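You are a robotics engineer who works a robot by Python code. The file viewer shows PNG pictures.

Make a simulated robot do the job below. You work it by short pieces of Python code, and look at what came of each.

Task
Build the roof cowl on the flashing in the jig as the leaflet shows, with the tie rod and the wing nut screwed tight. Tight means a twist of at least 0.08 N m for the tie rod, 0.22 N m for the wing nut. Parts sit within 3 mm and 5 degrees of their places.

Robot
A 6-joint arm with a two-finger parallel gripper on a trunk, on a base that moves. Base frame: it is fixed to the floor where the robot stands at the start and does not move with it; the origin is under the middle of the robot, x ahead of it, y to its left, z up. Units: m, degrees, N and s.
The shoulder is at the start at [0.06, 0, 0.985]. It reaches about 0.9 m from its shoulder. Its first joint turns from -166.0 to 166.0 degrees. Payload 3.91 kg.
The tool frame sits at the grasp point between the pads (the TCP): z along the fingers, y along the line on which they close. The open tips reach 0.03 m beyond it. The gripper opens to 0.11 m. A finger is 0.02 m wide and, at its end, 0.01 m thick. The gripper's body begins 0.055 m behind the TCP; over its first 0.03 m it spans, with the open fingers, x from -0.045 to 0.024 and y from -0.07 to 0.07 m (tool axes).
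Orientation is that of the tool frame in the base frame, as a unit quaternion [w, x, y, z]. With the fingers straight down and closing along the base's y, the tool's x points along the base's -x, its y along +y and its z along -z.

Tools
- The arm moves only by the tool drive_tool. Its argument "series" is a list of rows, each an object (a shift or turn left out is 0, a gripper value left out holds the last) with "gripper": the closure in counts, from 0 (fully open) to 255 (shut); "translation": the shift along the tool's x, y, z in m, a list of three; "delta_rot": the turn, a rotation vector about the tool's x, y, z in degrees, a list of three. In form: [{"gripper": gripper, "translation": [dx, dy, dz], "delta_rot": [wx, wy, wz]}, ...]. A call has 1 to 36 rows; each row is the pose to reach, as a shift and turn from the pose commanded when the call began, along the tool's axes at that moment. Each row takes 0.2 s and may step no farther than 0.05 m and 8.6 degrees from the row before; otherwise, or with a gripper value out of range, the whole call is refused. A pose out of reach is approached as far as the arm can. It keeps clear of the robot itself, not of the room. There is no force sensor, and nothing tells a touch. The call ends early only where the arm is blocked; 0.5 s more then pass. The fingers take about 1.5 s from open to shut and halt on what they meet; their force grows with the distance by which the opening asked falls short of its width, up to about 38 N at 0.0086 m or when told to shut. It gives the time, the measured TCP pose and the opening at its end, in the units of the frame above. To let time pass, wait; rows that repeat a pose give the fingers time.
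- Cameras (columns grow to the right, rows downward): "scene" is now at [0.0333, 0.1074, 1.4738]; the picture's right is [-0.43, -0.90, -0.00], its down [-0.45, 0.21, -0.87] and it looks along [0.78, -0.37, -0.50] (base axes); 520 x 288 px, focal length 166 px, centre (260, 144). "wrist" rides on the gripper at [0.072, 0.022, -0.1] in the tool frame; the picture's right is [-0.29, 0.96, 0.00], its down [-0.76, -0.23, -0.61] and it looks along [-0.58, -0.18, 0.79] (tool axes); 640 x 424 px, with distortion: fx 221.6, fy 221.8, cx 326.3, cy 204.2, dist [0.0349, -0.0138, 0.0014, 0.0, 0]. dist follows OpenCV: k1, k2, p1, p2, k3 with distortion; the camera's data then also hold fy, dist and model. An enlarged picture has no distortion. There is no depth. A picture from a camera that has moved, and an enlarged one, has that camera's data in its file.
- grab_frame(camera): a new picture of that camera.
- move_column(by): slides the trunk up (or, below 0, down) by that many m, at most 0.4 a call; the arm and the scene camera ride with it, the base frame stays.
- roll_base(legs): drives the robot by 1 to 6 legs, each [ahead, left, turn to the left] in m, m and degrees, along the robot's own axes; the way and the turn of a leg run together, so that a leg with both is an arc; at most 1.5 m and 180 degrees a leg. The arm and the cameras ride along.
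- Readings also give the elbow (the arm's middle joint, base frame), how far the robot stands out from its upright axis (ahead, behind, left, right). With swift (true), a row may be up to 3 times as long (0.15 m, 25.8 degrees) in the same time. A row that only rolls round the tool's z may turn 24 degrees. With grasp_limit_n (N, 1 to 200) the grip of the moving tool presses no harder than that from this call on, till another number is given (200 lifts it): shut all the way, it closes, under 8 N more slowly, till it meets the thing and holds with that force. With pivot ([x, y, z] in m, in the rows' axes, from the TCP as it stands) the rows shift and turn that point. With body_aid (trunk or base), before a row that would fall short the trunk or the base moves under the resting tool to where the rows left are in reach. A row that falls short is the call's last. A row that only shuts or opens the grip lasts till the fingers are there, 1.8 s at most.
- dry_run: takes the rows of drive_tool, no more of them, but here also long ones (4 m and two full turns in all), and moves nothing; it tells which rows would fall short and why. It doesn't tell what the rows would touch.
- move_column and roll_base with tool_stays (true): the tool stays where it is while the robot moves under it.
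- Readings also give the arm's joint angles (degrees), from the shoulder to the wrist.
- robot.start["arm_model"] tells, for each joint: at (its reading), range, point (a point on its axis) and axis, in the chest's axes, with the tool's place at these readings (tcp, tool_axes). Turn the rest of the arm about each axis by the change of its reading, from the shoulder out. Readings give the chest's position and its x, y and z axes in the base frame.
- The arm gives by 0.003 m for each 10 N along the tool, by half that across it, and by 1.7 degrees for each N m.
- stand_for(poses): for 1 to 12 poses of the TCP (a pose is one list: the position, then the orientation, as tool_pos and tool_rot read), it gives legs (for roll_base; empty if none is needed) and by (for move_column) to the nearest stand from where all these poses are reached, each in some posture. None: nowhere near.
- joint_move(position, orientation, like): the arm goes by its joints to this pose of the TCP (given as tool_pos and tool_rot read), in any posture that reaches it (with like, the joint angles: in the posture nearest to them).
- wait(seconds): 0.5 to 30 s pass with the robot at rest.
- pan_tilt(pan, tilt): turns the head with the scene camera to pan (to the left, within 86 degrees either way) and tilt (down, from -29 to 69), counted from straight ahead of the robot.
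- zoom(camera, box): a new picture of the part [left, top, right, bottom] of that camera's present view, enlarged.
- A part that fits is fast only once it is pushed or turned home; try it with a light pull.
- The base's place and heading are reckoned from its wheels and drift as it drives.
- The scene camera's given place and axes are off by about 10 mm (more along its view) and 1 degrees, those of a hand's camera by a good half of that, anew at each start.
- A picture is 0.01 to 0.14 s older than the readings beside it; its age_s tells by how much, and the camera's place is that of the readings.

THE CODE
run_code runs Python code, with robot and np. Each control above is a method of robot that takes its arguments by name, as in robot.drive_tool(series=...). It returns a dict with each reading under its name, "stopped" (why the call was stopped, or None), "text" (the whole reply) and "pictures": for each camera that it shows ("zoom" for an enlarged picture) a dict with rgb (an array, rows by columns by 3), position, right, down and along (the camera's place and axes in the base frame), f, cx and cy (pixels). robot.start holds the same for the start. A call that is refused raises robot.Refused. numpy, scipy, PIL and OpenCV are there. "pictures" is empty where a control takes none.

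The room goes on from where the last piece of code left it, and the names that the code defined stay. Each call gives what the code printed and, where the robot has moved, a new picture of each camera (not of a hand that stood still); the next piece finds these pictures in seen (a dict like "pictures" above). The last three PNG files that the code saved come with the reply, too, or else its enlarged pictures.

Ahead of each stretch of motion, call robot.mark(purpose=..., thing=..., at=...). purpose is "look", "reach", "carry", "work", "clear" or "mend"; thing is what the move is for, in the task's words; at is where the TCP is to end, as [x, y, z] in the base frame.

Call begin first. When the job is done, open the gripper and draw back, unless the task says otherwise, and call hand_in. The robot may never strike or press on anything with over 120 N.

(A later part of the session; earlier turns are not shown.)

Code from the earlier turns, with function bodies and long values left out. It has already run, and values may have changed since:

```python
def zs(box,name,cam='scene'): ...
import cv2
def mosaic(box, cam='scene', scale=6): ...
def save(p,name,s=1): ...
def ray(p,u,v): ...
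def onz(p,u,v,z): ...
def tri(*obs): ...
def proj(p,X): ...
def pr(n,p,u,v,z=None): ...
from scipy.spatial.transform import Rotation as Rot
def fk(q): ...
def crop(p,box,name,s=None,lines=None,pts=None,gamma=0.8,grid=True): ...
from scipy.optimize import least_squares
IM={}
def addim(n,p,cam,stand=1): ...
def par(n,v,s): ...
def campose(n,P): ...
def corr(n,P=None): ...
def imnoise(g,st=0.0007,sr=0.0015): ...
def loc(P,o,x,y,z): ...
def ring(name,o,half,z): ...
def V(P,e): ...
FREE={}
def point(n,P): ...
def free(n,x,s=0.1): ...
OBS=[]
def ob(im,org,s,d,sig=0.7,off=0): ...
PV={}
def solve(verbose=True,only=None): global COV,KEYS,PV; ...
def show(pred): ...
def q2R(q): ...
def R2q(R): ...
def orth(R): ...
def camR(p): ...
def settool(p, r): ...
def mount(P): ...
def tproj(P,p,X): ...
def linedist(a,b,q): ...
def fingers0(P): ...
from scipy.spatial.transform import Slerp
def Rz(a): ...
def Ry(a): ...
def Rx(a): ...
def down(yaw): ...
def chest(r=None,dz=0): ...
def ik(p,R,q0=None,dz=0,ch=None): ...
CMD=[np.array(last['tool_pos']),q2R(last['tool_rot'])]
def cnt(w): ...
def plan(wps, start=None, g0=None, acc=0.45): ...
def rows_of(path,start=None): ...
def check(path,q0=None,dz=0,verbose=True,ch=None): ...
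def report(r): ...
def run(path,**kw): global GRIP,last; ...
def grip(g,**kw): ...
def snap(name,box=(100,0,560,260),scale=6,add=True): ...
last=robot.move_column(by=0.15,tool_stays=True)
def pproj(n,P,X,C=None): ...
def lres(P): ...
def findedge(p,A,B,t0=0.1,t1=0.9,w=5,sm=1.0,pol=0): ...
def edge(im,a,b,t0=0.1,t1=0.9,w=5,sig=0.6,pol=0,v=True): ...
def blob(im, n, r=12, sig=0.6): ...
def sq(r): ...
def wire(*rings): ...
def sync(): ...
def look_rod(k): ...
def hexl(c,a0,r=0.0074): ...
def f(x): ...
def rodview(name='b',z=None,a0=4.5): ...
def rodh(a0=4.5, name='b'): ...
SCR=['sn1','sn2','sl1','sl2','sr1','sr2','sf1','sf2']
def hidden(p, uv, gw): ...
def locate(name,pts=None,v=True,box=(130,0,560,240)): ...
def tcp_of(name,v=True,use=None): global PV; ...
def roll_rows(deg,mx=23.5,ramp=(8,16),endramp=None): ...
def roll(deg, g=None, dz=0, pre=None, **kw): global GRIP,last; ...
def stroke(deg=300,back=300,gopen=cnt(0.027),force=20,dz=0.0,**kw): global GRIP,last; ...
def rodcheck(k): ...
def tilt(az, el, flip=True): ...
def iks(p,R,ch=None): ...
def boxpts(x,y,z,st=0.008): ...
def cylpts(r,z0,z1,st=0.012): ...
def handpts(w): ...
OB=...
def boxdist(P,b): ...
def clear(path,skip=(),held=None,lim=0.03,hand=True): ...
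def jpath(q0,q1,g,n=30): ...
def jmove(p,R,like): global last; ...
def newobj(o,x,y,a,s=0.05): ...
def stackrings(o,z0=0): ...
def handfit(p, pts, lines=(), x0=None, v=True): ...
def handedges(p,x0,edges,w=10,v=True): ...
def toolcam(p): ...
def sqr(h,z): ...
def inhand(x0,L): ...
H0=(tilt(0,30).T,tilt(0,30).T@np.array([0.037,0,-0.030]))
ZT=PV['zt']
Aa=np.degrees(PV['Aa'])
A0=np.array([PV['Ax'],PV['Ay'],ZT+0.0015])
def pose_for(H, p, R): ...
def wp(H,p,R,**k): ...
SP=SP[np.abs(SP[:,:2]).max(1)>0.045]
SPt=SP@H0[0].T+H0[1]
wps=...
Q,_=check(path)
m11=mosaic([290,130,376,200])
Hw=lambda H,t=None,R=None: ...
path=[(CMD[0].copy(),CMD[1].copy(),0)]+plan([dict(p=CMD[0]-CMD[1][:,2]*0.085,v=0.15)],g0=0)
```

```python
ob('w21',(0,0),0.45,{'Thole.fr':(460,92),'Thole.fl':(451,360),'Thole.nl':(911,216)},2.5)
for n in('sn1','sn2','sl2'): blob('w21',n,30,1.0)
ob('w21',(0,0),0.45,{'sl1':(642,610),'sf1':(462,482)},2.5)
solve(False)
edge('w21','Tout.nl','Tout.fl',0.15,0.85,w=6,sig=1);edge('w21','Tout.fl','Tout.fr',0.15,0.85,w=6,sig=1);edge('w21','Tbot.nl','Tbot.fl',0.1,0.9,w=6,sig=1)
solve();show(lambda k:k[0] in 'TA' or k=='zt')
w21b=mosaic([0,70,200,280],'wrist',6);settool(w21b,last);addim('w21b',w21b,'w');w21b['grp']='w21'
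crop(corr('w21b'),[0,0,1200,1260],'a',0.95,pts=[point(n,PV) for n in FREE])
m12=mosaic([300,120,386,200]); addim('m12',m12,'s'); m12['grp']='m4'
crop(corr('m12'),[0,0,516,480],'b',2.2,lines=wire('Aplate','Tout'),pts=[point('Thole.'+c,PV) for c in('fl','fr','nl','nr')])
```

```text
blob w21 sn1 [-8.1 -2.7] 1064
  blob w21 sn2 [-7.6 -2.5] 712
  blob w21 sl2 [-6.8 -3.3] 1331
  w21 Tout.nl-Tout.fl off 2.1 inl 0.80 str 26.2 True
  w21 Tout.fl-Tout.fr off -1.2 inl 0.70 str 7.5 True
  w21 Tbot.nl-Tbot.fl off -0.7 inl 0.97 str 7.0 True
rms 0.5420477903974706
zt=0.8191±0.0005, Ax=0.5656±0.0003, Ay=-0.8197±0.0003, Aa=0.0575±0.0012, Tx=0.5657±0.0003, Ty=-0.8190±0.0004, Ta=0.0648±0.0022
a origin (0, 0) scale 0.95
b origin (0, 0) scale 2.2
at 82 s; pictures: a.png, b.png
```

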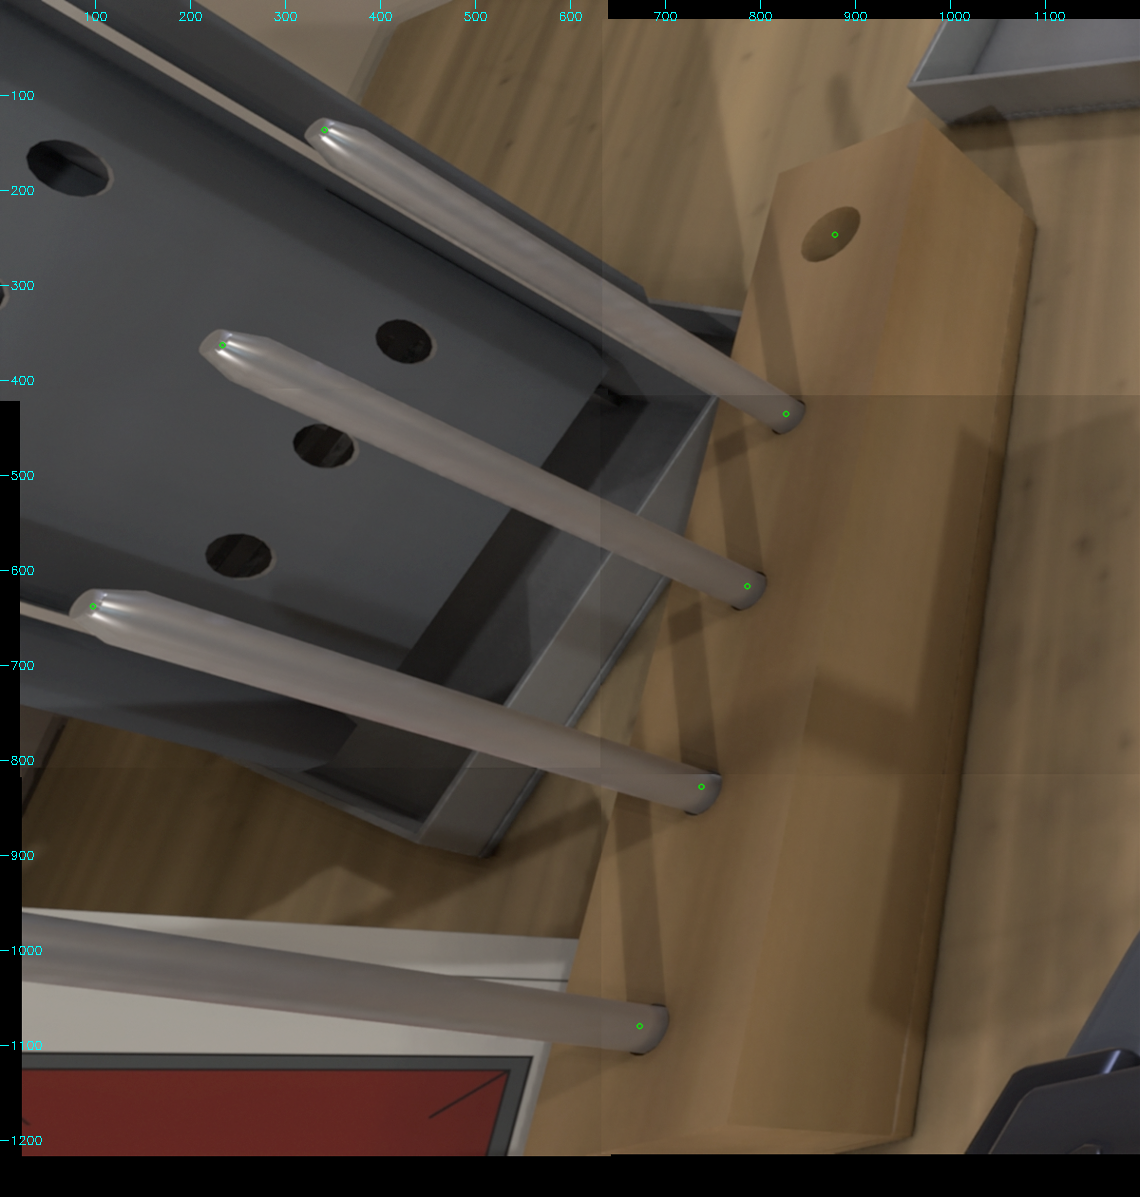

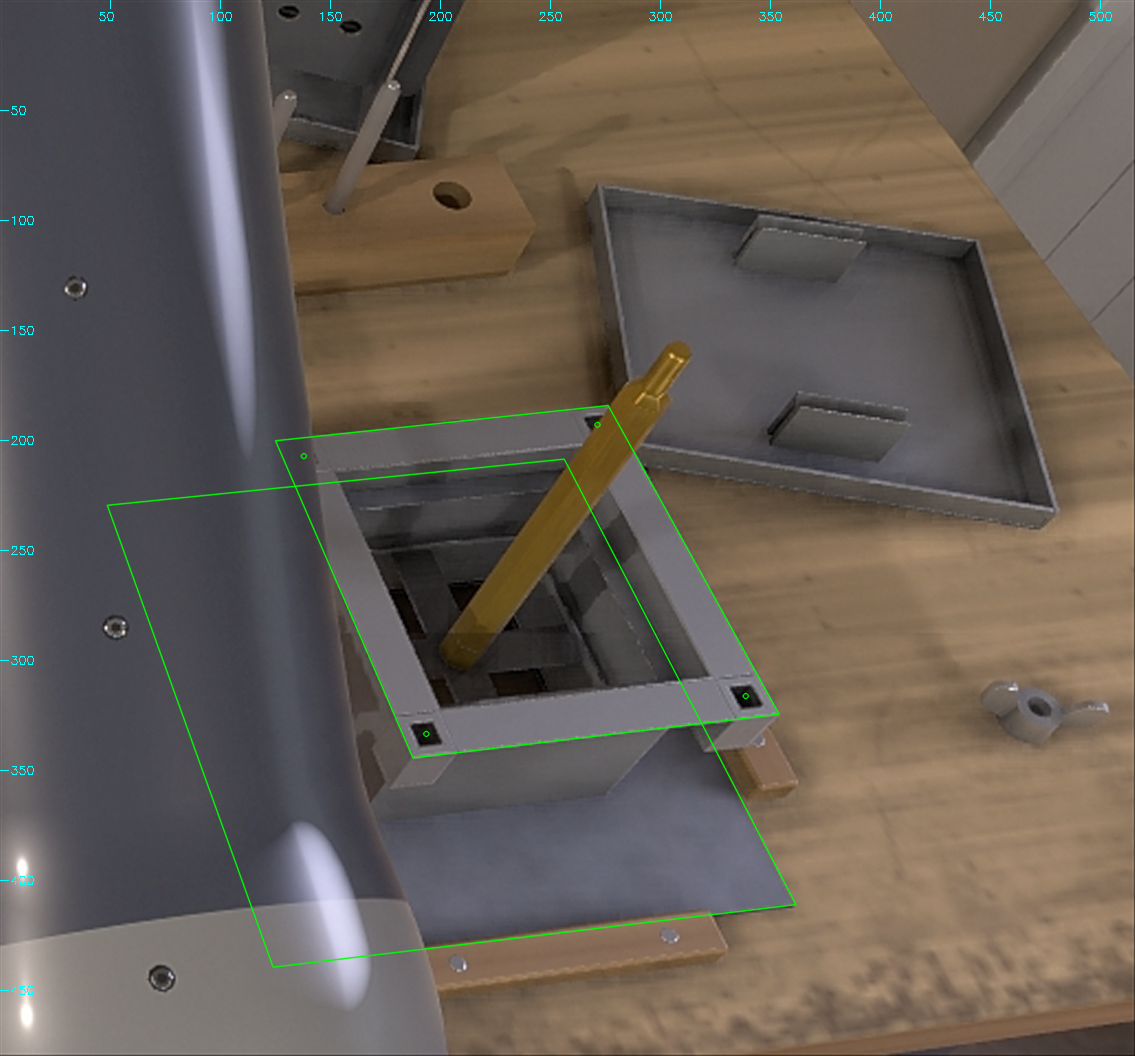

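```python
ob('w21b',(0,0),0.95,{'pt3':(318,132),'pt2':(213,344),'pt1':(84,604),'pb3':(789,417),'pb2':(748,591),'pb1':(702,794),'pb0':(649,1030),'rodbase':(831,234)},2.5)
ob('m12',(0,0),2.2,{'Thole.nl':(426,734),'Thole.nr':(746,696)},0.5)
solve()
for i in range(4): print(point(f'pt{i}',PV),point(f'pb{i}',PV))
OB['stack']=(PV['Tx'],PV['Ty'],3.6,0.066,0.066,ZT+0.065,ZT+0.0915);OB['tube']=OB['stack'][:3]+(0.05,0.05,ZT,ZT+0.09)
OB.pop('pins')
def pinxy(i): return (point(f'pt{i}',PV)[:2]+point(f'pb{i}',PV)[:2])/2
for i in range(4): OB[f'pin{i}']=(*pinxy(i),0,0.004,0.004,ZT,0.93)
P0=np.r_[pinxy(0),0.922];GO=cnt(0.026)
robot.mark(purpose='reach',thing='post',at=[float(x) for x in P0])
Rm=Slerp([0,1],Rot.from_matrix([CMD[1],down(4)]))
path=plan([dict(p=[0.60,-0.68,0.97],R=Rm(0.3).as_matrix(),g=40,b=0.06),dict(p=[P0[0]-0.02,P0[1],1.0],R=Rm(0.95).as_matrix(),g=GO,b=0.03),dict(p=P0+[0,0,0.05],R=down(4))])
clear(path,lim=0.05);check(path);print(robot.dry_run(series=rows_of(path))['text'])
```

```text
rms 0.550015120949614
[ 0.7793 -0.7055  0.9301] [ 0.7766 -0.705   0.8546]
[ 0.7814 -0.75    0.9314] [ 0.7794 -0.7494  0.8549]
[ 0.7844 -0.7947  0.9313] [ 0.7828 -0.7942  0.8549]
[ 0.7875 -0.8398  0.9312] [ 0.7878 -0.8399  0.8538]
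clearance {'leaf2': (0.045, 15), 'cap': (0.044, 0), 'cap2': (0.0418, 0), 'collar': (0.0446, 0), 'jig': (0.0406, 0), 'stack': (0.013, 0), 'tube': (0.03, 0), 'pin0': (0.0149, 15), 'pin1': (0.0207, 15)}
rows 16 bad [] end q [ 20.  58.   0.  58.   0.  64. -19.] max step [2. 4. 0. 5. 8. 2. 4.]
every row is in reach
at 82 s; pictures: scene, wrist
```

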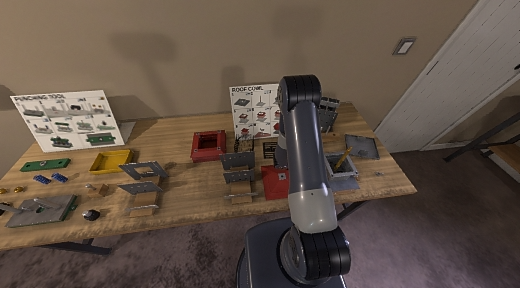

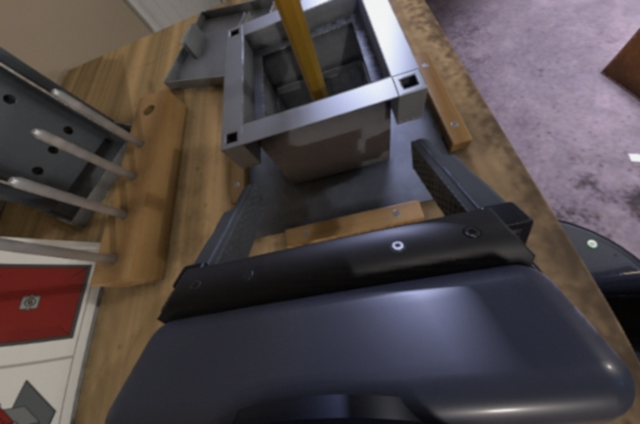

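```python
RP=down(94);Rm=Slerp([0,1],Rot.from_matrix([CMD[1],RP]))
P0=np.r_[point('pt0',PV)[:2]*0.6+point('pb0',PV)[:2]*0.4,0.922]
path=plan([dict(p=[0.62,-0.69,0.98],R=Rm(0.4).as_matrix(),g=60,b=0.06),dict(p=[P0[0]-0.015,P0[1],1.005],R=RP,g=GO,b=0.03),dict(p=P0+[0,0,0.05])])
clear(path,lim=0.05);Q,bad=check(path);assert not bad
run(path)
snap('w22',(200,0,560,250)); imnoise('w22',0.0008,0.001)
crop(corr('w22'),[0,0,2160,1500],'a',0.68,lines=wire('Aplate','Tout'),pts=[point(n,PV) for n in FREE])
c=proj(corr('w22'),point('pt0',PV));crop(corr('w22'),[c[0]-120,c[1]-330,c[0]+120,c[1]+70],'b',2.6,pts=[point(n,PV) for n in FREE])
```

```text
clearance {'leaf2': (0.0313, 10), 'cap': (0.0474, 0), 'cap2': (0.0459, 0), 'collar': (0.0452, 0), 'jig': (0.0428, 0), 'stack': (0.0141, 0), 'tube': (0.0307, 0), 'pin0': (0.0147, 10), 'pin1': (0.0335, 10)}
rows 11 bad [] end q [  20.   58.    0.   58.    0.   64. -109.] max step [ 3.  7.  0. 10. 13.  7. 16.]
t 84.4 stopped None pos [ 0.779  -0.7057  0.9705] err mm [ 0.8 -0.4 -1.5] rot err [ 0.16  0.17 -0.11] grip 0.0257 q [19.8, 58.2, 0.0, 57.9, 0.1, 64.1, -109.2] chest z 1.1326
a origin (0, 0) scale 0.68
b origin (667, 679) scale 2.6
at 84 s; pictures: scene, wrist, a.png, b.png
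```

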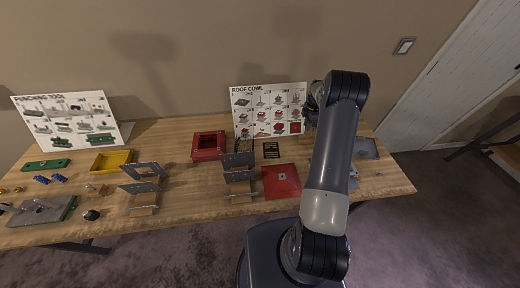

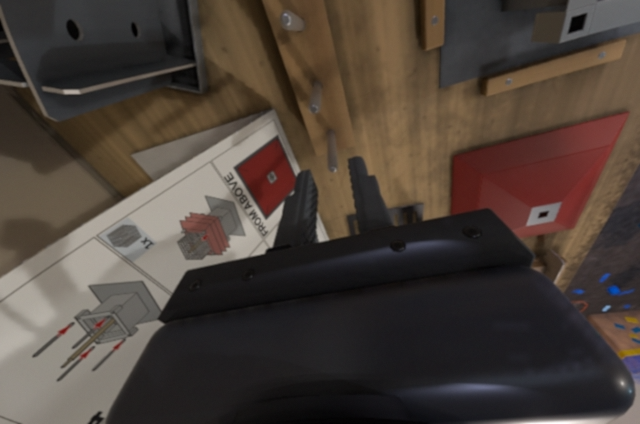

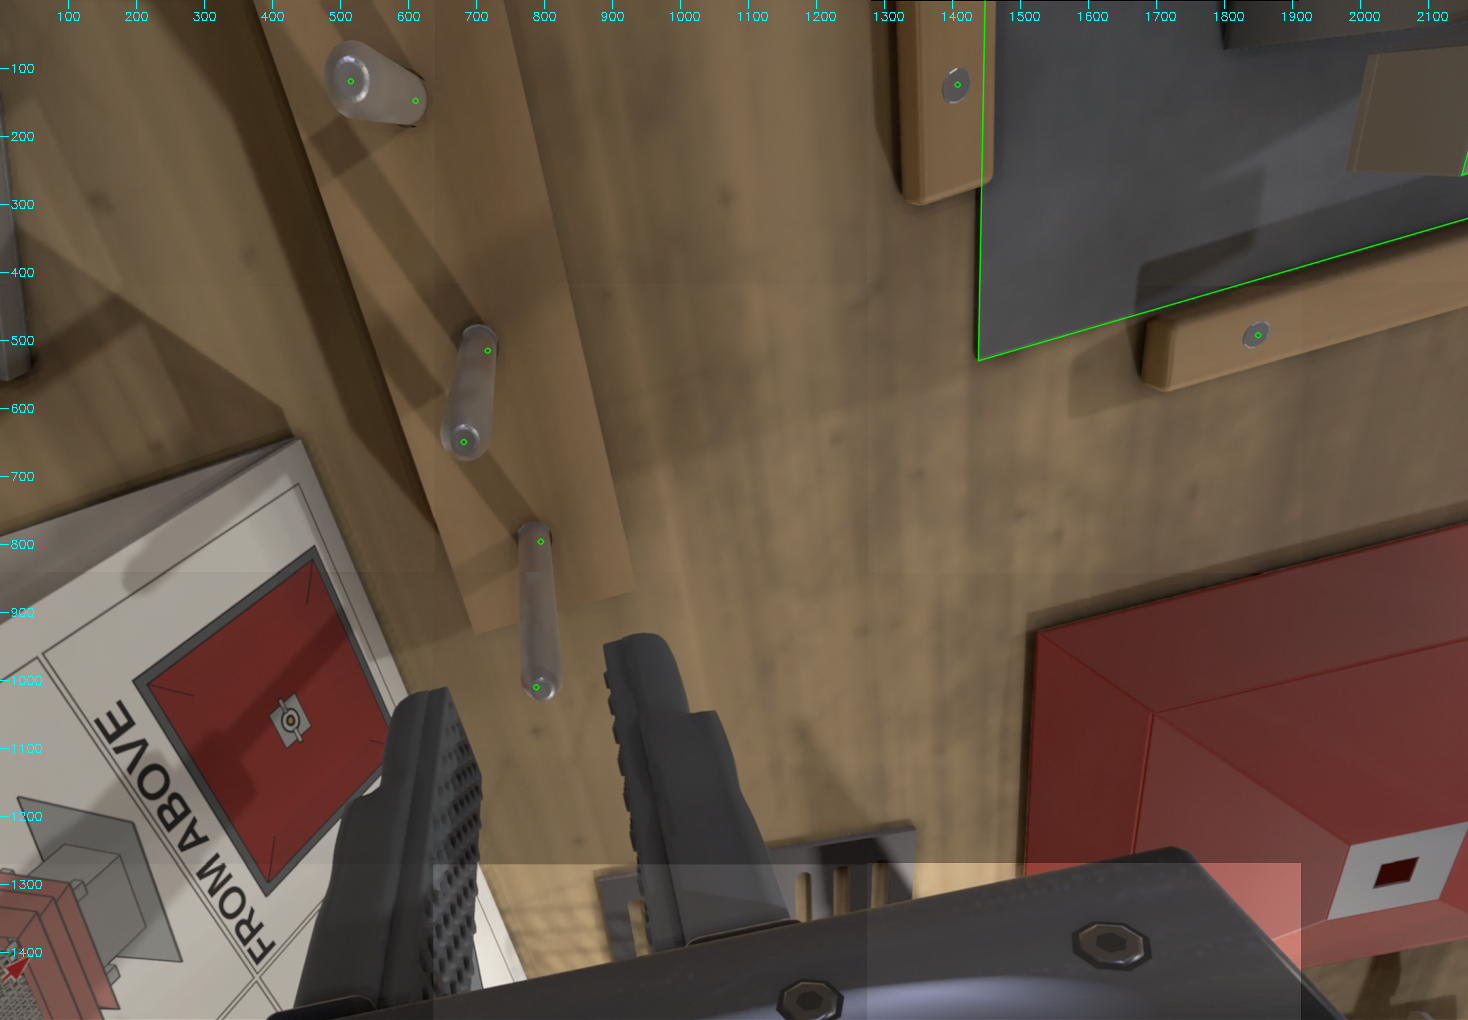

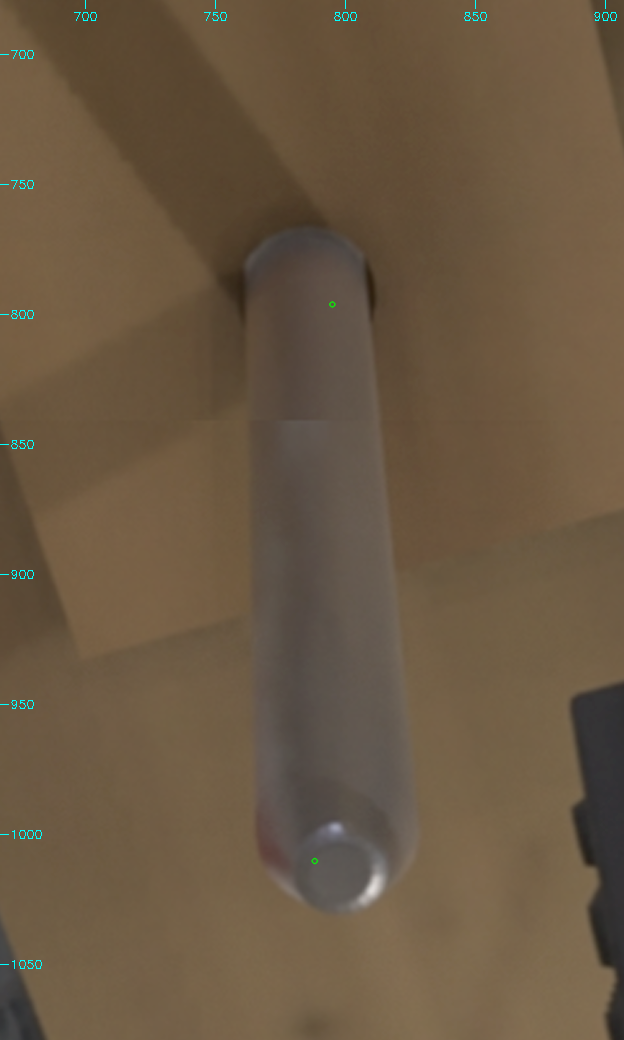

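```python
OBS[:]=[o for o in OBS if not(o[1][:2]=='pb' and o[0] in('m0','m1'))]
ob('w22',(667,679),2.6,{'pt0':(337,873),'pb0':(309,295)},1.5);ob('w22',(0,0),0.68,{'pt1':(465,442),'pb1':(479,343),'pt2':(349,78)},2)
for n in('sf1','sl1'): blob('w22',n,30,1.0)
solve()
for i in range(4): print(point(f'pt{i}',PV),point(f'pb{i}',PV))
t22,_=tcp_of('w22')
P0=np.r_[pinxy(0),0.922]
run([dict(p=P0,v=0.12)])
grip(255); assert 0.005<last['grip_width']<0.013
snap('w23',(270,100,400,240),add=False);crop(toolcam(w23),[0,0,780,840],'a',1.2,lines=[([0,0,-0.009],[0,0,0.07])],pts=[[0,0,-0.009]])
```

```text
blob w22 sf1 [-1.2  0.9] 1683
  blob w22 sl1 [-1.8 -1.4] 1125
rms 0.5440695049679173
[ 0.7784 -0.7047  0.931 ] [ 0.7781 -0.7051  0.8531]
[ 0.7812 -0.7497  0.9312] [ 0.7811 -0.7505  0.8533]
[ 0.7846 -0.7949  0.9311] [ 0.7848 -0.7952  0.8532]
[ 0.7874 -0.8397  0.931 ] [ 0.7878 -0.8396  0.8534]
w22 tcp by picture [ 0.779  -0.7056  0.971 ] minus cmd mm [ 0.8 -0.3 -1. ] rot [ 0.14  0.21 -0.08] None res 0.9
t 85.7 stopped None pos [ 0.7795 -0.7056  0.9224] err mm [ 1.3 -0.7  0.4] rot err [ 0.08  0.08 -0.11] grip 0.0257 q [19.8, 62.7, 0.0, 58.5, 0.1, 58.8, -109.1] chest z 1.1326
t 86.4 stopped None pos [ 0.7796 -0.7055  0.9225] err mm [ 1.4 -0.6  0.5] rot err [ 0.07  0.25 -0.11] grip 0.0069 q [19.8, 62.8, 0.0, 58.4, 0.0, 59.0, -109.1] chest z 1.1326
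a origin (0, 0) scale 1.2
at 86 s; pictures: scene, wrist, a.png
```

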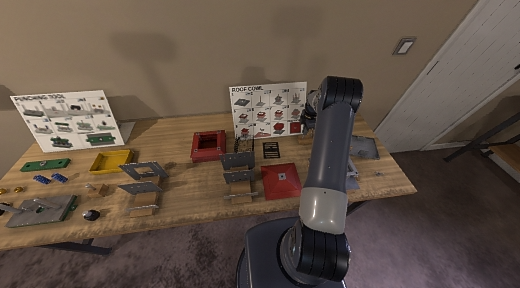

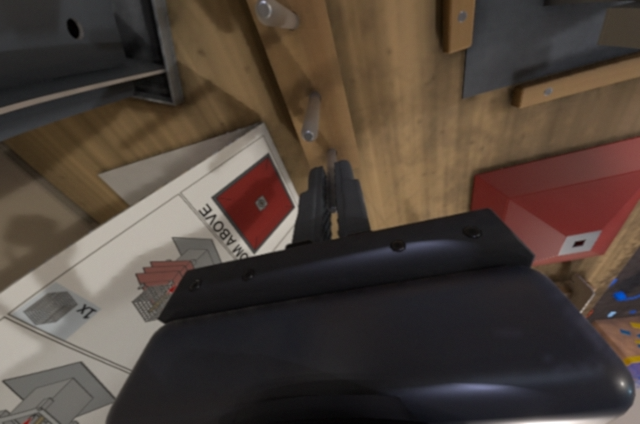

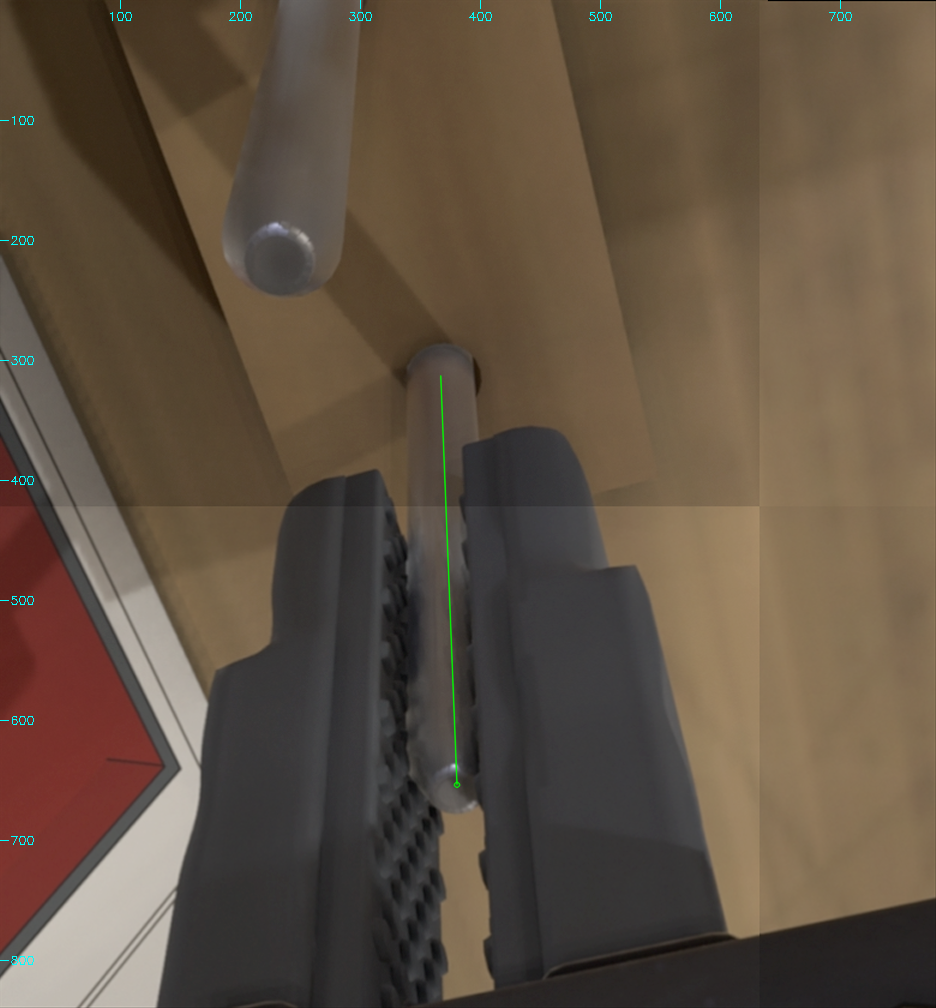

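```python
def pinpts(L=0.101): return cylpts(0.004,-0.009,L,0.005)
def carry_pin(i,c,zh=1.026,via=None):
    H=point('Thole.'+c,PV);OB.pop(f'pin{i}',None)
    robot.mark(purpose='carry',thing='post',at=[float(H[0]),float(H[1]),0.99])
    s=CMD[0].copy();d=np.r_[(H-s)[:2],0];d/=np.linalg.norm(d)
    wps=[dict(p=s+[0,0,0.06],v=0.12,b=0.02),dict(p=np.r_[(s+d*0.06)[:2],1.038] if via is None else via,b=0.04),dict(p=np.r_[H[:2],1.04],b=0.012),dict(p=np.r_[H[:2],zh],v=0.08)]
    path=plan(wps);clear(path,held=(0.008,pinpts()),skip=('prack','table'));Q,bad=check(path);assert not bad
    run(path);return H
def pinview(k,c,L=0.098):
    locate(k,box=(130,0,560,240));H=point('Thole.'+c,PV);cc=corr(k);u=proj(cc,H)
    t,R=tcp_of(k,False)
    crop(cc,[u[0]-110,u[1]-90,u[0]+110,u[1]+170],'a',4,lines=wire('Tout')+[(a+np.r_[H[:2]-[0,0],H[2]],b+np.r_[H[:2],H[2]]) for a,b in [(Rz(3.7)@a,Rz(3.7)@b) for a,b in sqr(.0045,0)]],pts=[t+R[:,2]*L])
    m=mosaic([300,125,386,200]);addim('mt',m,'s');m['grp']='m4';cs=corr('mt');u=proj(cs,H)
    crop(cs,[u[0]-40,u[1]-70,u[0]+60,u[1]+25],'b',8,pts=[H,t+R[:,2]*L],lines=wire('Tout'))
    return cc,cs
H=carry_pin(0,'nl'); cc,cs=pinview('w24','nl')
```

```text
clearance {'stack': (0.0146, 11), 'tube': (0.018, 11)}
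rows 12 bad [] end q [  41.   25.    0.  107.    0.   48. -131.] max step [4. 6. 0. 8. 0. 3. 4.]
t 89.3 stopped None pos [ 0.5039 -0.7651  1.0266] err mm [-0.1 -0.1  0.6] rot err [ 0.07  0.25 -0.11] grip 0.0069 q [41.1, 24.9, 0.0, 106.7, 0.0, 48.6, -130.4] chest z 1.1336
w24 tcp by picture [ 0.5042 -0.7657  1.0258] minus cmd mm [ 0.3 -0.7 -0.2] rot [ 0.15  0.26 -0.15] ['sn1', 'sl1', 'sl2', 'sf1', 'sf2'] res 28.7
a origin (1084, 704) scale 4
b origin (152, 233) scale 8
at 89 s; pictures: scene, wrist, a.png, b.png
```

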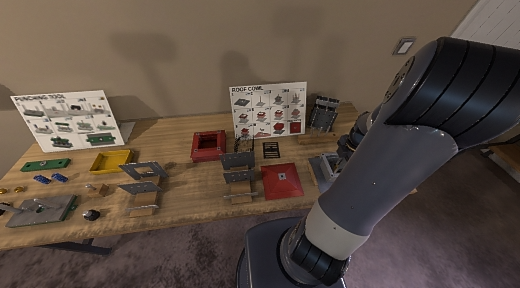

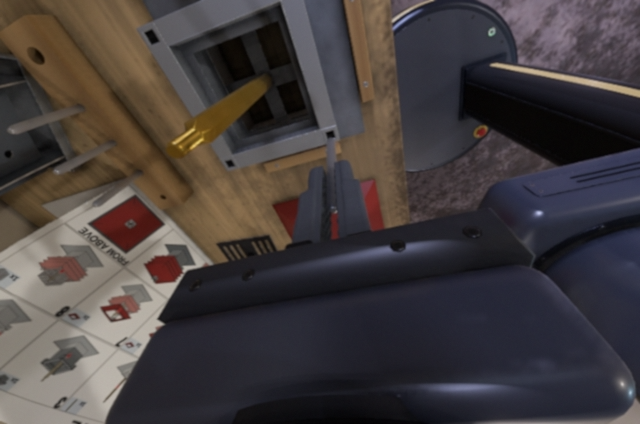

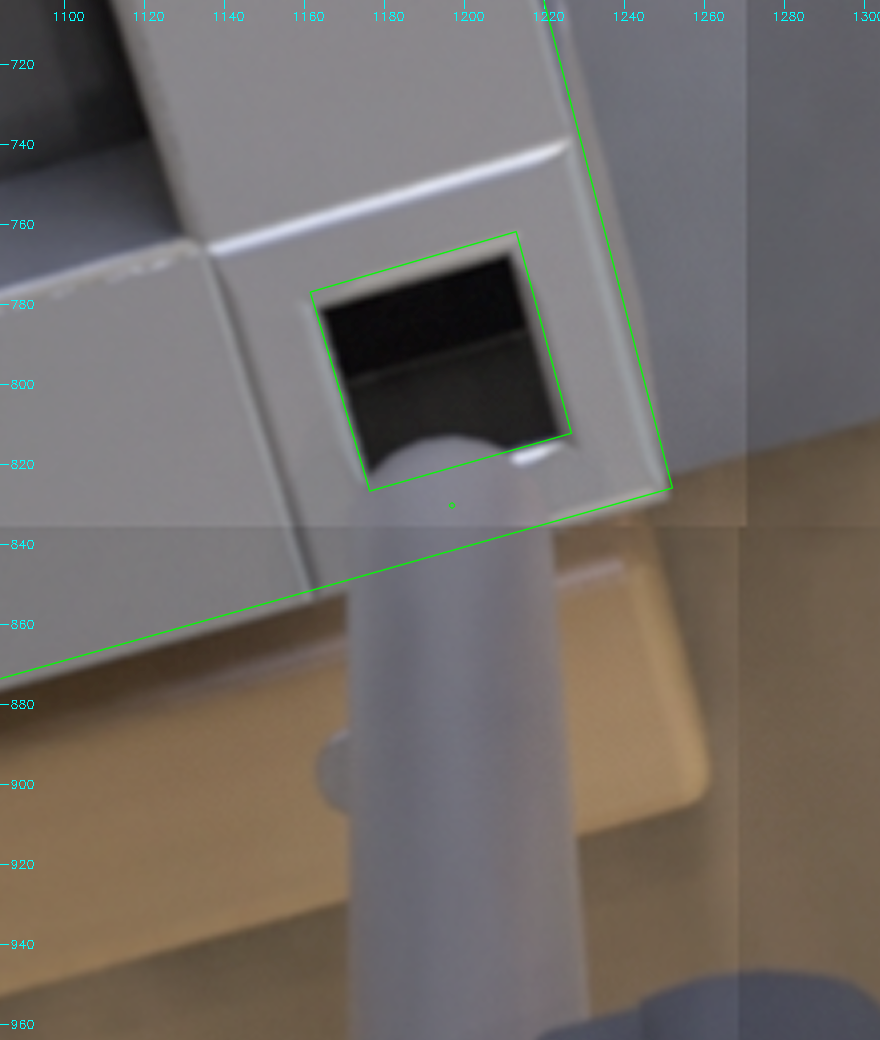

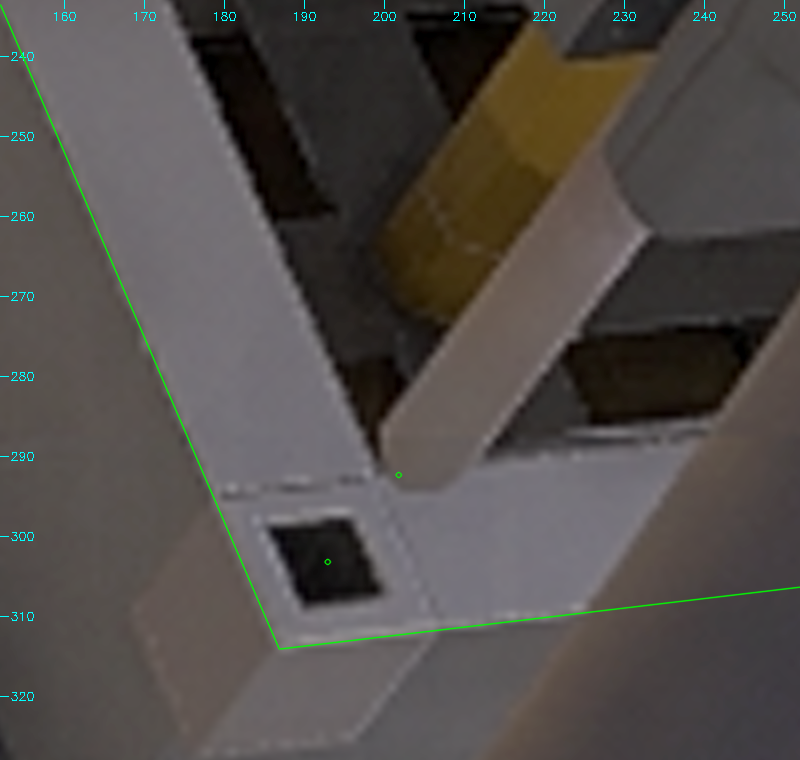

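```python
def prune(name,th=4):
    while True:
        tcp_of(name,False);O=[o for o in OBS if o[0]==name]
        if not O: return
        e=[np.linalg.norm(pproj(name,PV,point(o[1],PV))-o[2:4])/max(o[4],0.8)*0.8 for o in O];i=int(np.argmax(e))
        if e[i]<th: return
        OBS.remove(O[i])
prune('w24',2.5);tcp_of('w24')
def darkhole(im,n,sig=0.5,v=True,half=0.0075):
    p=IM[im][0];X=point(n,PV);c=pproj(im,PV,X);o,R=campose(im,PV)
    Q=np.array([pproj(im,PV,X+Rz(3.7)@[sx*half,sy*half,0]) for sx,sy in((1,1),(1,-1),(-1,-1),(-1,1))])
    x0,y0=np.floor(Q.min(0)).astype(int)-1;x1,y1=np.ceil(Q.max(0)).astype(int)+1
    if x0<0 or y0<0 or x1>=p['rgb'].shape[1] or y1>=p['rgb'].shape[0]: return
    s=4;a=cv2.resize(p['rgb'][y0:y1,x0:x1].astype(np.float32).mean(2),None,fx=s,fy=s,interpolation=cv2.INTER_CUBIC)
    m=np.zeros(a.shape,np.uint8);cv2.fillConvexPoly(m,(((Q-[x0,y0])+0.5)*s-0.5).astype(np.int32),1)
    hi=np.percentile(a[m>0],70);lo=np.percentile(a[m>0],12);k=((a<(hi+lo)/2)&(m>0)).astype(np.uint8)
    nn,lab,st,cen=cv2.connectedComponentsWithStats(k);j=1+np.argmax(st[1:,4]);uv=(cen[j]+0.5)/s-0.5+[x0,y0]
    side=2*half*np.sqrt(st[j,4]/m.sum())
    if v: print('  hole',im,n,(uv-c).round(1),'side mm',round(side*1000,2))
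    return uv,side
for c in('fl','fr'): 
    r_=darkhole('w24','Thole.'+c)
    if r_: OBS.append(('w24','Thole.'+c,*r_[0],1.0))
ob('w24',(1084,704),4,{'Thole.nl':((320+510+560+370)/4,(310+253+430+478)/4)},0.6)
m13=IM['mt'][0];addim('m13',m13,'s');r_=darkhole('m13','Thole.nl');OBS.append(('m13','Thole.nl',*r_[0],0.3))
solve();show(lambda k:k[0] in 'TA' or k=='zt')
cc=corr('w24');cs=corr('m13');H=point('Thole.nl',PV)
print('hole res',proj(cc,H)-[1084+440/4,704+367.75/4],proj(cs,H)-r_[0])
def circ_res(c,X,r,uv):
    a=np.linspace(0,2*np.pi,181);C=proj(c,X+r*np.c_[np.cos(a),np.sin(a),0*a]);U=proj(c,X+[0,0,0.03]+r*np.c_[np.cos(a),np.sin(a),0*a])
    hull=cv2.convexHull(np.vstack([C,U]).astype(np.float32))
    return cv2.pointPolygonTest(hull,(float(uv[0]),float(uv[1])),True)
Wp=np.array([(447,437),(380,465),(505,455),(349,600),(556,600),(349,700),(564,700)])/4+[1084,704]
Sp_=np.array([(380,428),(384,468),(405,489),(440,489),(470,474),(440,345),(540,372)])/8+[152,233]
def f(x): return np.r_[[circ_res(cc,x[:3]*1e-3+H,x[3]*1e-3,u) for u in Wp],[2*circ_res(cs,x[:3]*1e-3+H,x[3]*1e-3,u) for u in Sp_]]
s=least_squares(f,[0.01,0.01,20,4],diff_step=None,x_scale=1,jac=lambda x:np.stack([(f(x+d)-f(x-d))/0.1 for d in np.eye(4)*0.05],1));print(s.x,s.fun.round(1));print(tcp_of('w24')[0]-H)
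```

```text
w24 tcp by picture [ 0.504  -0.7659  1.0251] minus cmd mm [ 0.1 -0.9 -0.9] rot [ 0.06  0.24 -0.27] None res 0.6
  hole w24 Thole.fl [ 1.4 -3.9] side mm 8.18
  hole w24 Thole.fr [ 5.  -4.5] side mm 8.25
  hole m13 Thole.nl [-0.1  0.1] side mm 8.15
rms 0.5524066478729384
zt=0.8190±0.0005, Ax=0.5655±0.0003, Ay=-0.8196±0.0003, Aa=0.0575±0.0012, Tx=0.5654±0.0003, Ty=-0.8192±0.0003, Ta=0.0627±0.0013
hole res [0.2159 0.0663] [ 0.0965 -0.0496]
[-0.1197 -0.984  21.4078  3.9527] [ 0.   0.2  0.5  0.   0.  -0.3  0.3  0.3 -0.1 -1.   0.4 -1.5  0.2 -0.1]
w24 tcp by picture [ 0.5042 -0.7658  1.0258] minus cmd mm [ 0.3 -0.8 -0.2] rot [ 0.03  0.3  -0.21] None res 1.7
[ 0.0003 -0.0007  0.1155]
at 89 s; pictures: none, as the robot has not moved
```

```python
pinoff=tcp_of('w24',False)[1].T@(H+s.x[:3]*1e-3-tcp_of('w24',False)[0]);print(pinoff)
run([dict(p=CMD[0]+[0.0001,0.001,-0.0184],v=0.05)])
def pinview2(k,c,off):
    locate(k,v=False,box=(130,0,560,240));prune(k,2.5)
    for c2 in('fl','fr','nl','nr'):
        if c2!=c and c2 in OPEN:
            u=pproj(k,PV,point('Thole.'+c2,PV))
            if not hidden(IM[k][0],u,0.008):
                r_=darkhole(k,'Thole.'+c2,v=False)
                if r_ and 0.0075<r_[1]<0.009: OBS.append((k,'Thole.'+c2,*r_[0],1.0))
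    prune(k,3);t,R=tcp_of(k);H=point('Thole.'+c,PV);cc=corr(k);u=proj(cc,H);E=t+R@off
    print('end-hole mm',((E-H)*1000).round(2))
    a=np.linspace(0,2*np.pi,25);C=E+0.00395*np.c_[np.cos(a),np.sin(a),0*a]
    L=[(Rz(3.6)@a+H,Rz(3.6)@b+H) for a,b in sqr(.0042,0)+sqr(.008,0)]+list(zip(C[:-1],C[1:]))
    crop(cc,[u[0]-70,u[1]-70,u[0]+70,u[1]+90],'a',5,lines=L)
    m=mosaic([300,125,386,200]);addim('mt',m,'s');m['grp']='m4';cs=corr('mt');u=proj(cs,H)
    crop(cs,[u[0]-25,u[1]-35,u[0]+35,u[1]+20],'b',12,lines=L)
    return E-H
OPEN={'fl','fr','nl','nr'}
d=pinview2('w25','nl',pinoff)
```

```text
[ 0.0003 -0.0001  0.0941]
t 90.2 stopped None pos [ 0.5035 -0.7647  1.007 ] err mm [-0.6 -0.7 -0.6] rot err [ 0.07  0.25 -0.11] grip 0.0069 q [41.0, 27.2, 0.0, 107.7, 0.0, 45.3, -130.3] chest z 1.1336
w25 tcp by picture [ 0.5039 -0.7648  1.0075] minus cmd mm [-0.2 -0.8 -0.1] rot [ 0.18  0.19 -0.08] None res 1.4
end-hole mm [-0.29  0.19  3.04]
a origin (1123, 759) scale 5
b origin (167, 268) scale 12
at 90 s; pictures: scene, wrist, a.png, b.png
```

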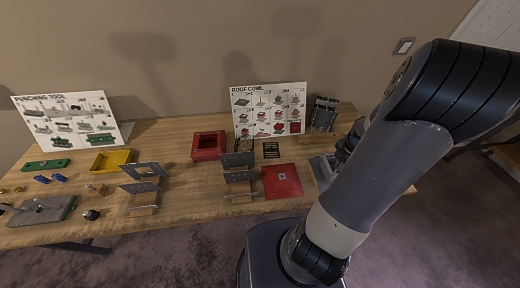

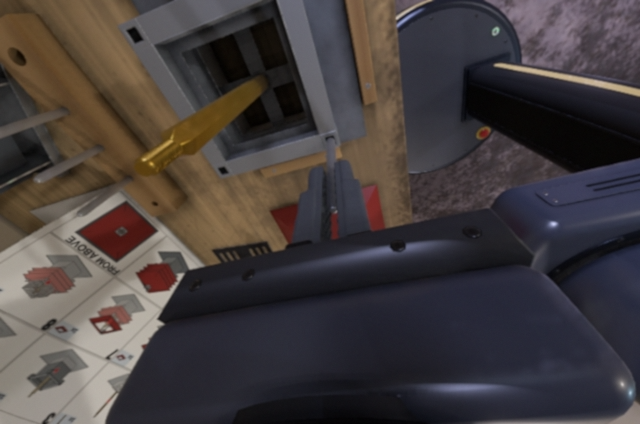

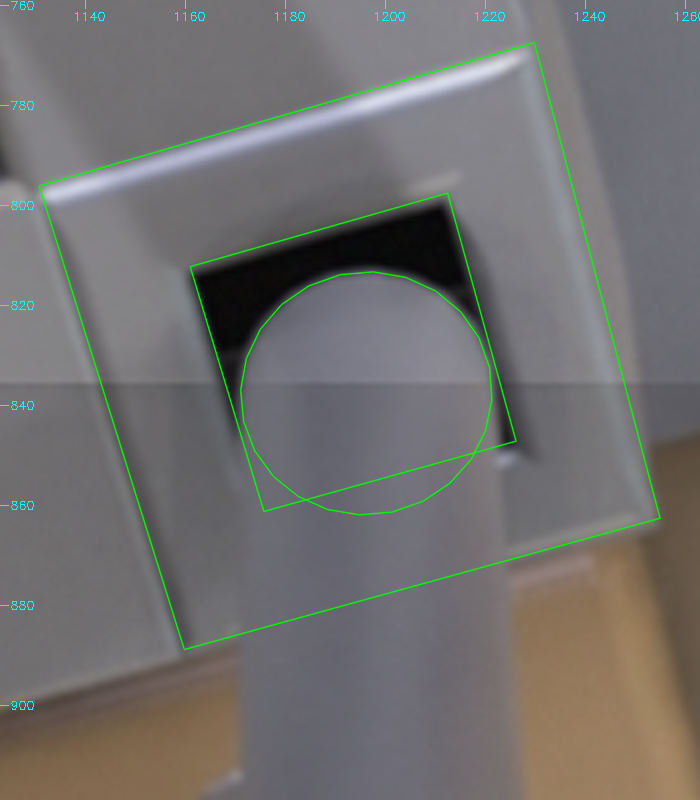

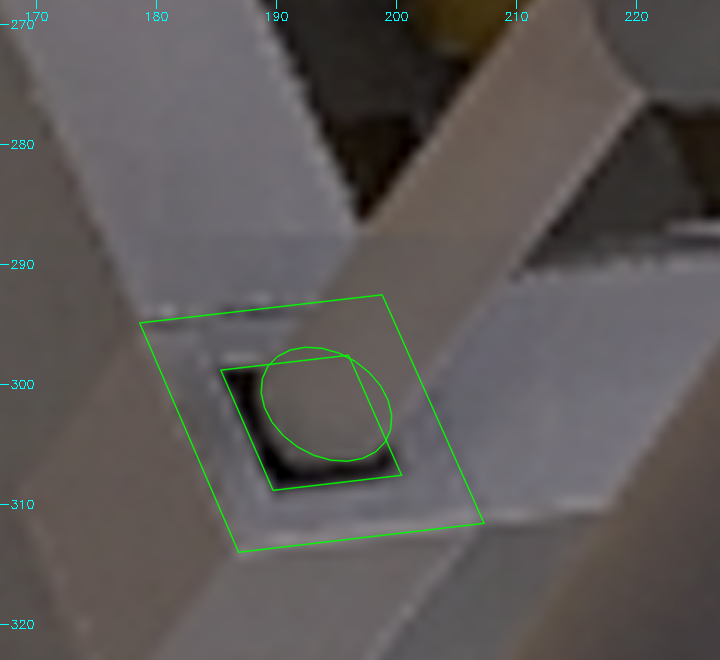

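```python
c0=CMD[0].copy()
run([dict(p=c0+[-d[0],-d[1],-0.001],v=0.02,b=0.0005),dict(p=c0+[-d[0],-d[1],-0.008],v=0.02)])
d2=pinview2('w26','nl',pinoff)
```

```text
t 91.1 stopped None pos [ 0.5045 -0.7652  1.0001] err mm [ 0.1 -1.   0.5] rot err [ 0.07  0.25 -0.11] grip 0.0069 q [41.0, 28.4, 0.0, 107.9, 0.0, 43.9, -130.3] chest z 1.1336
w26 tcp by picture [ 0.5043 -0.765   0.9996] minus cmd mm [-0.  -0.8 -0. ] rot [ 0.07  0.19 -0.26] None res 2.9
end-hole mm [ 0.15 -0.14 -4.87]
a origin (1127, 780) scale 5
b origin (167, 268) scale 12
at 91 s; pictures: scene, wrist, a.png, b.png
```

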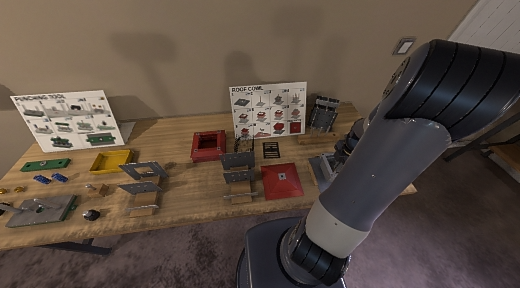

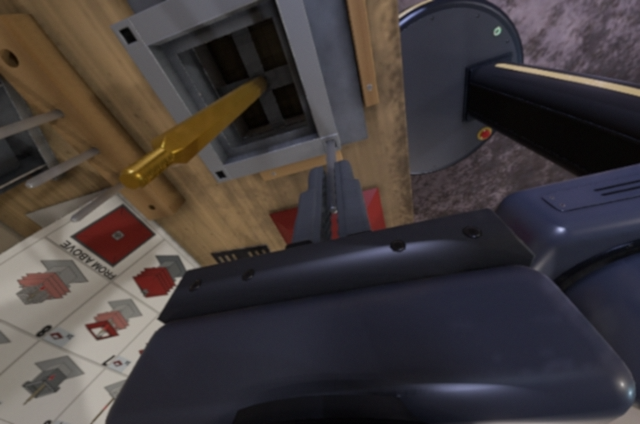

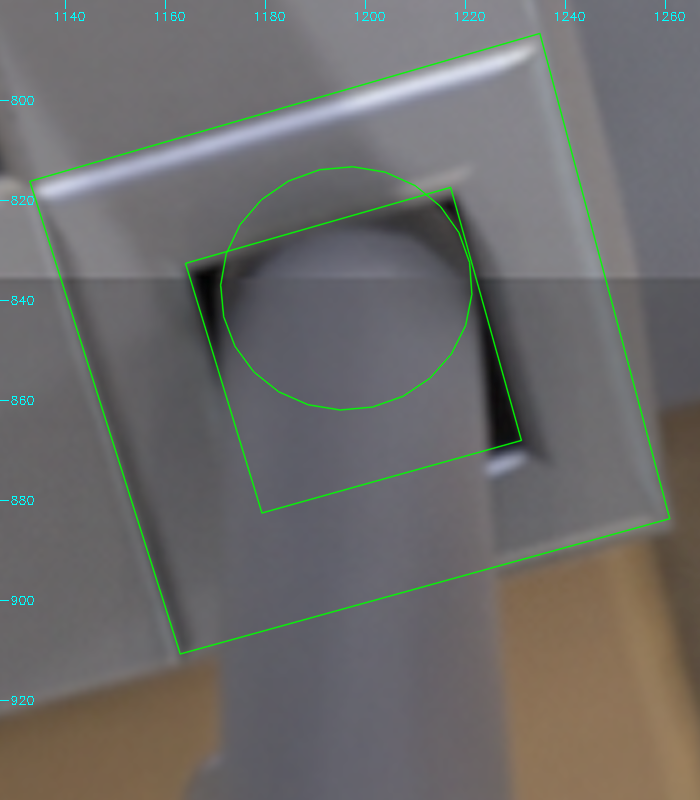

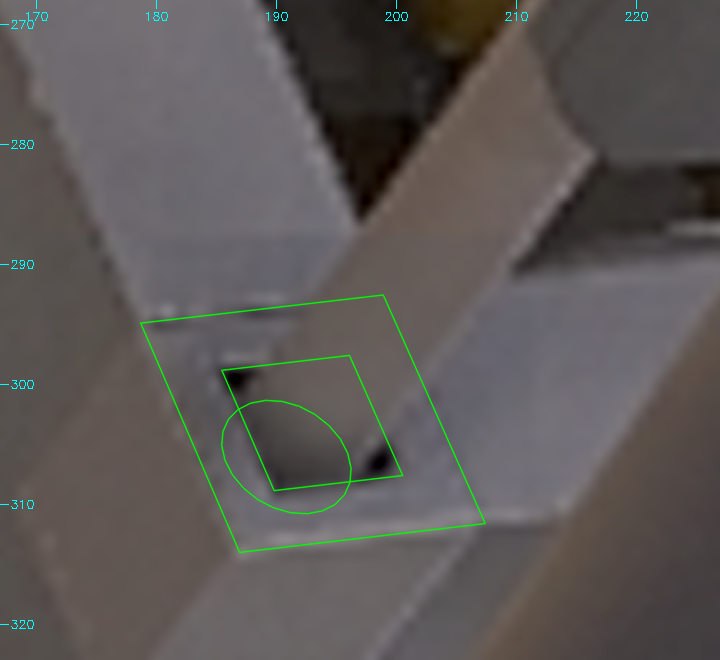

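```python
run([dict(p=CMD[0]+[0,0,-0.017],v=0.03)])
d2=pinview2('w27','nl',pinoff)
w=w27;crop(toolcam(w),[1080,760,1320,1300],'c',1.8,pts=[[0,0,-0.009]])
```

```text
t 92.1 stopped None pos [ 0.5048 -0.7658  0.9865] err mm [ 0.4 -1.6  3.9] rot err [ 0.07  0.25 -0.11] grip 0.0069 q [41.0, 30.4, 0.0, 108.2, 0.0, 41.7, -130.3] chest z 1.1339
w27 tcp by picture [ 0.5041 -0.7651  0.9868] minus cmd mm [-0.3 -0.9  4.2] rot [ 0.09  0.07 -0.12] None res 2.5
end-hole mm [  0.11  -0.19 -17.62]
a origin (1129, 814) scale 5
b origin (167, 267) scale 12
c origin (1080, 760) scale 1.8
at 92 s; pictures: scene, wrist, a.png, b.png, c.png
```

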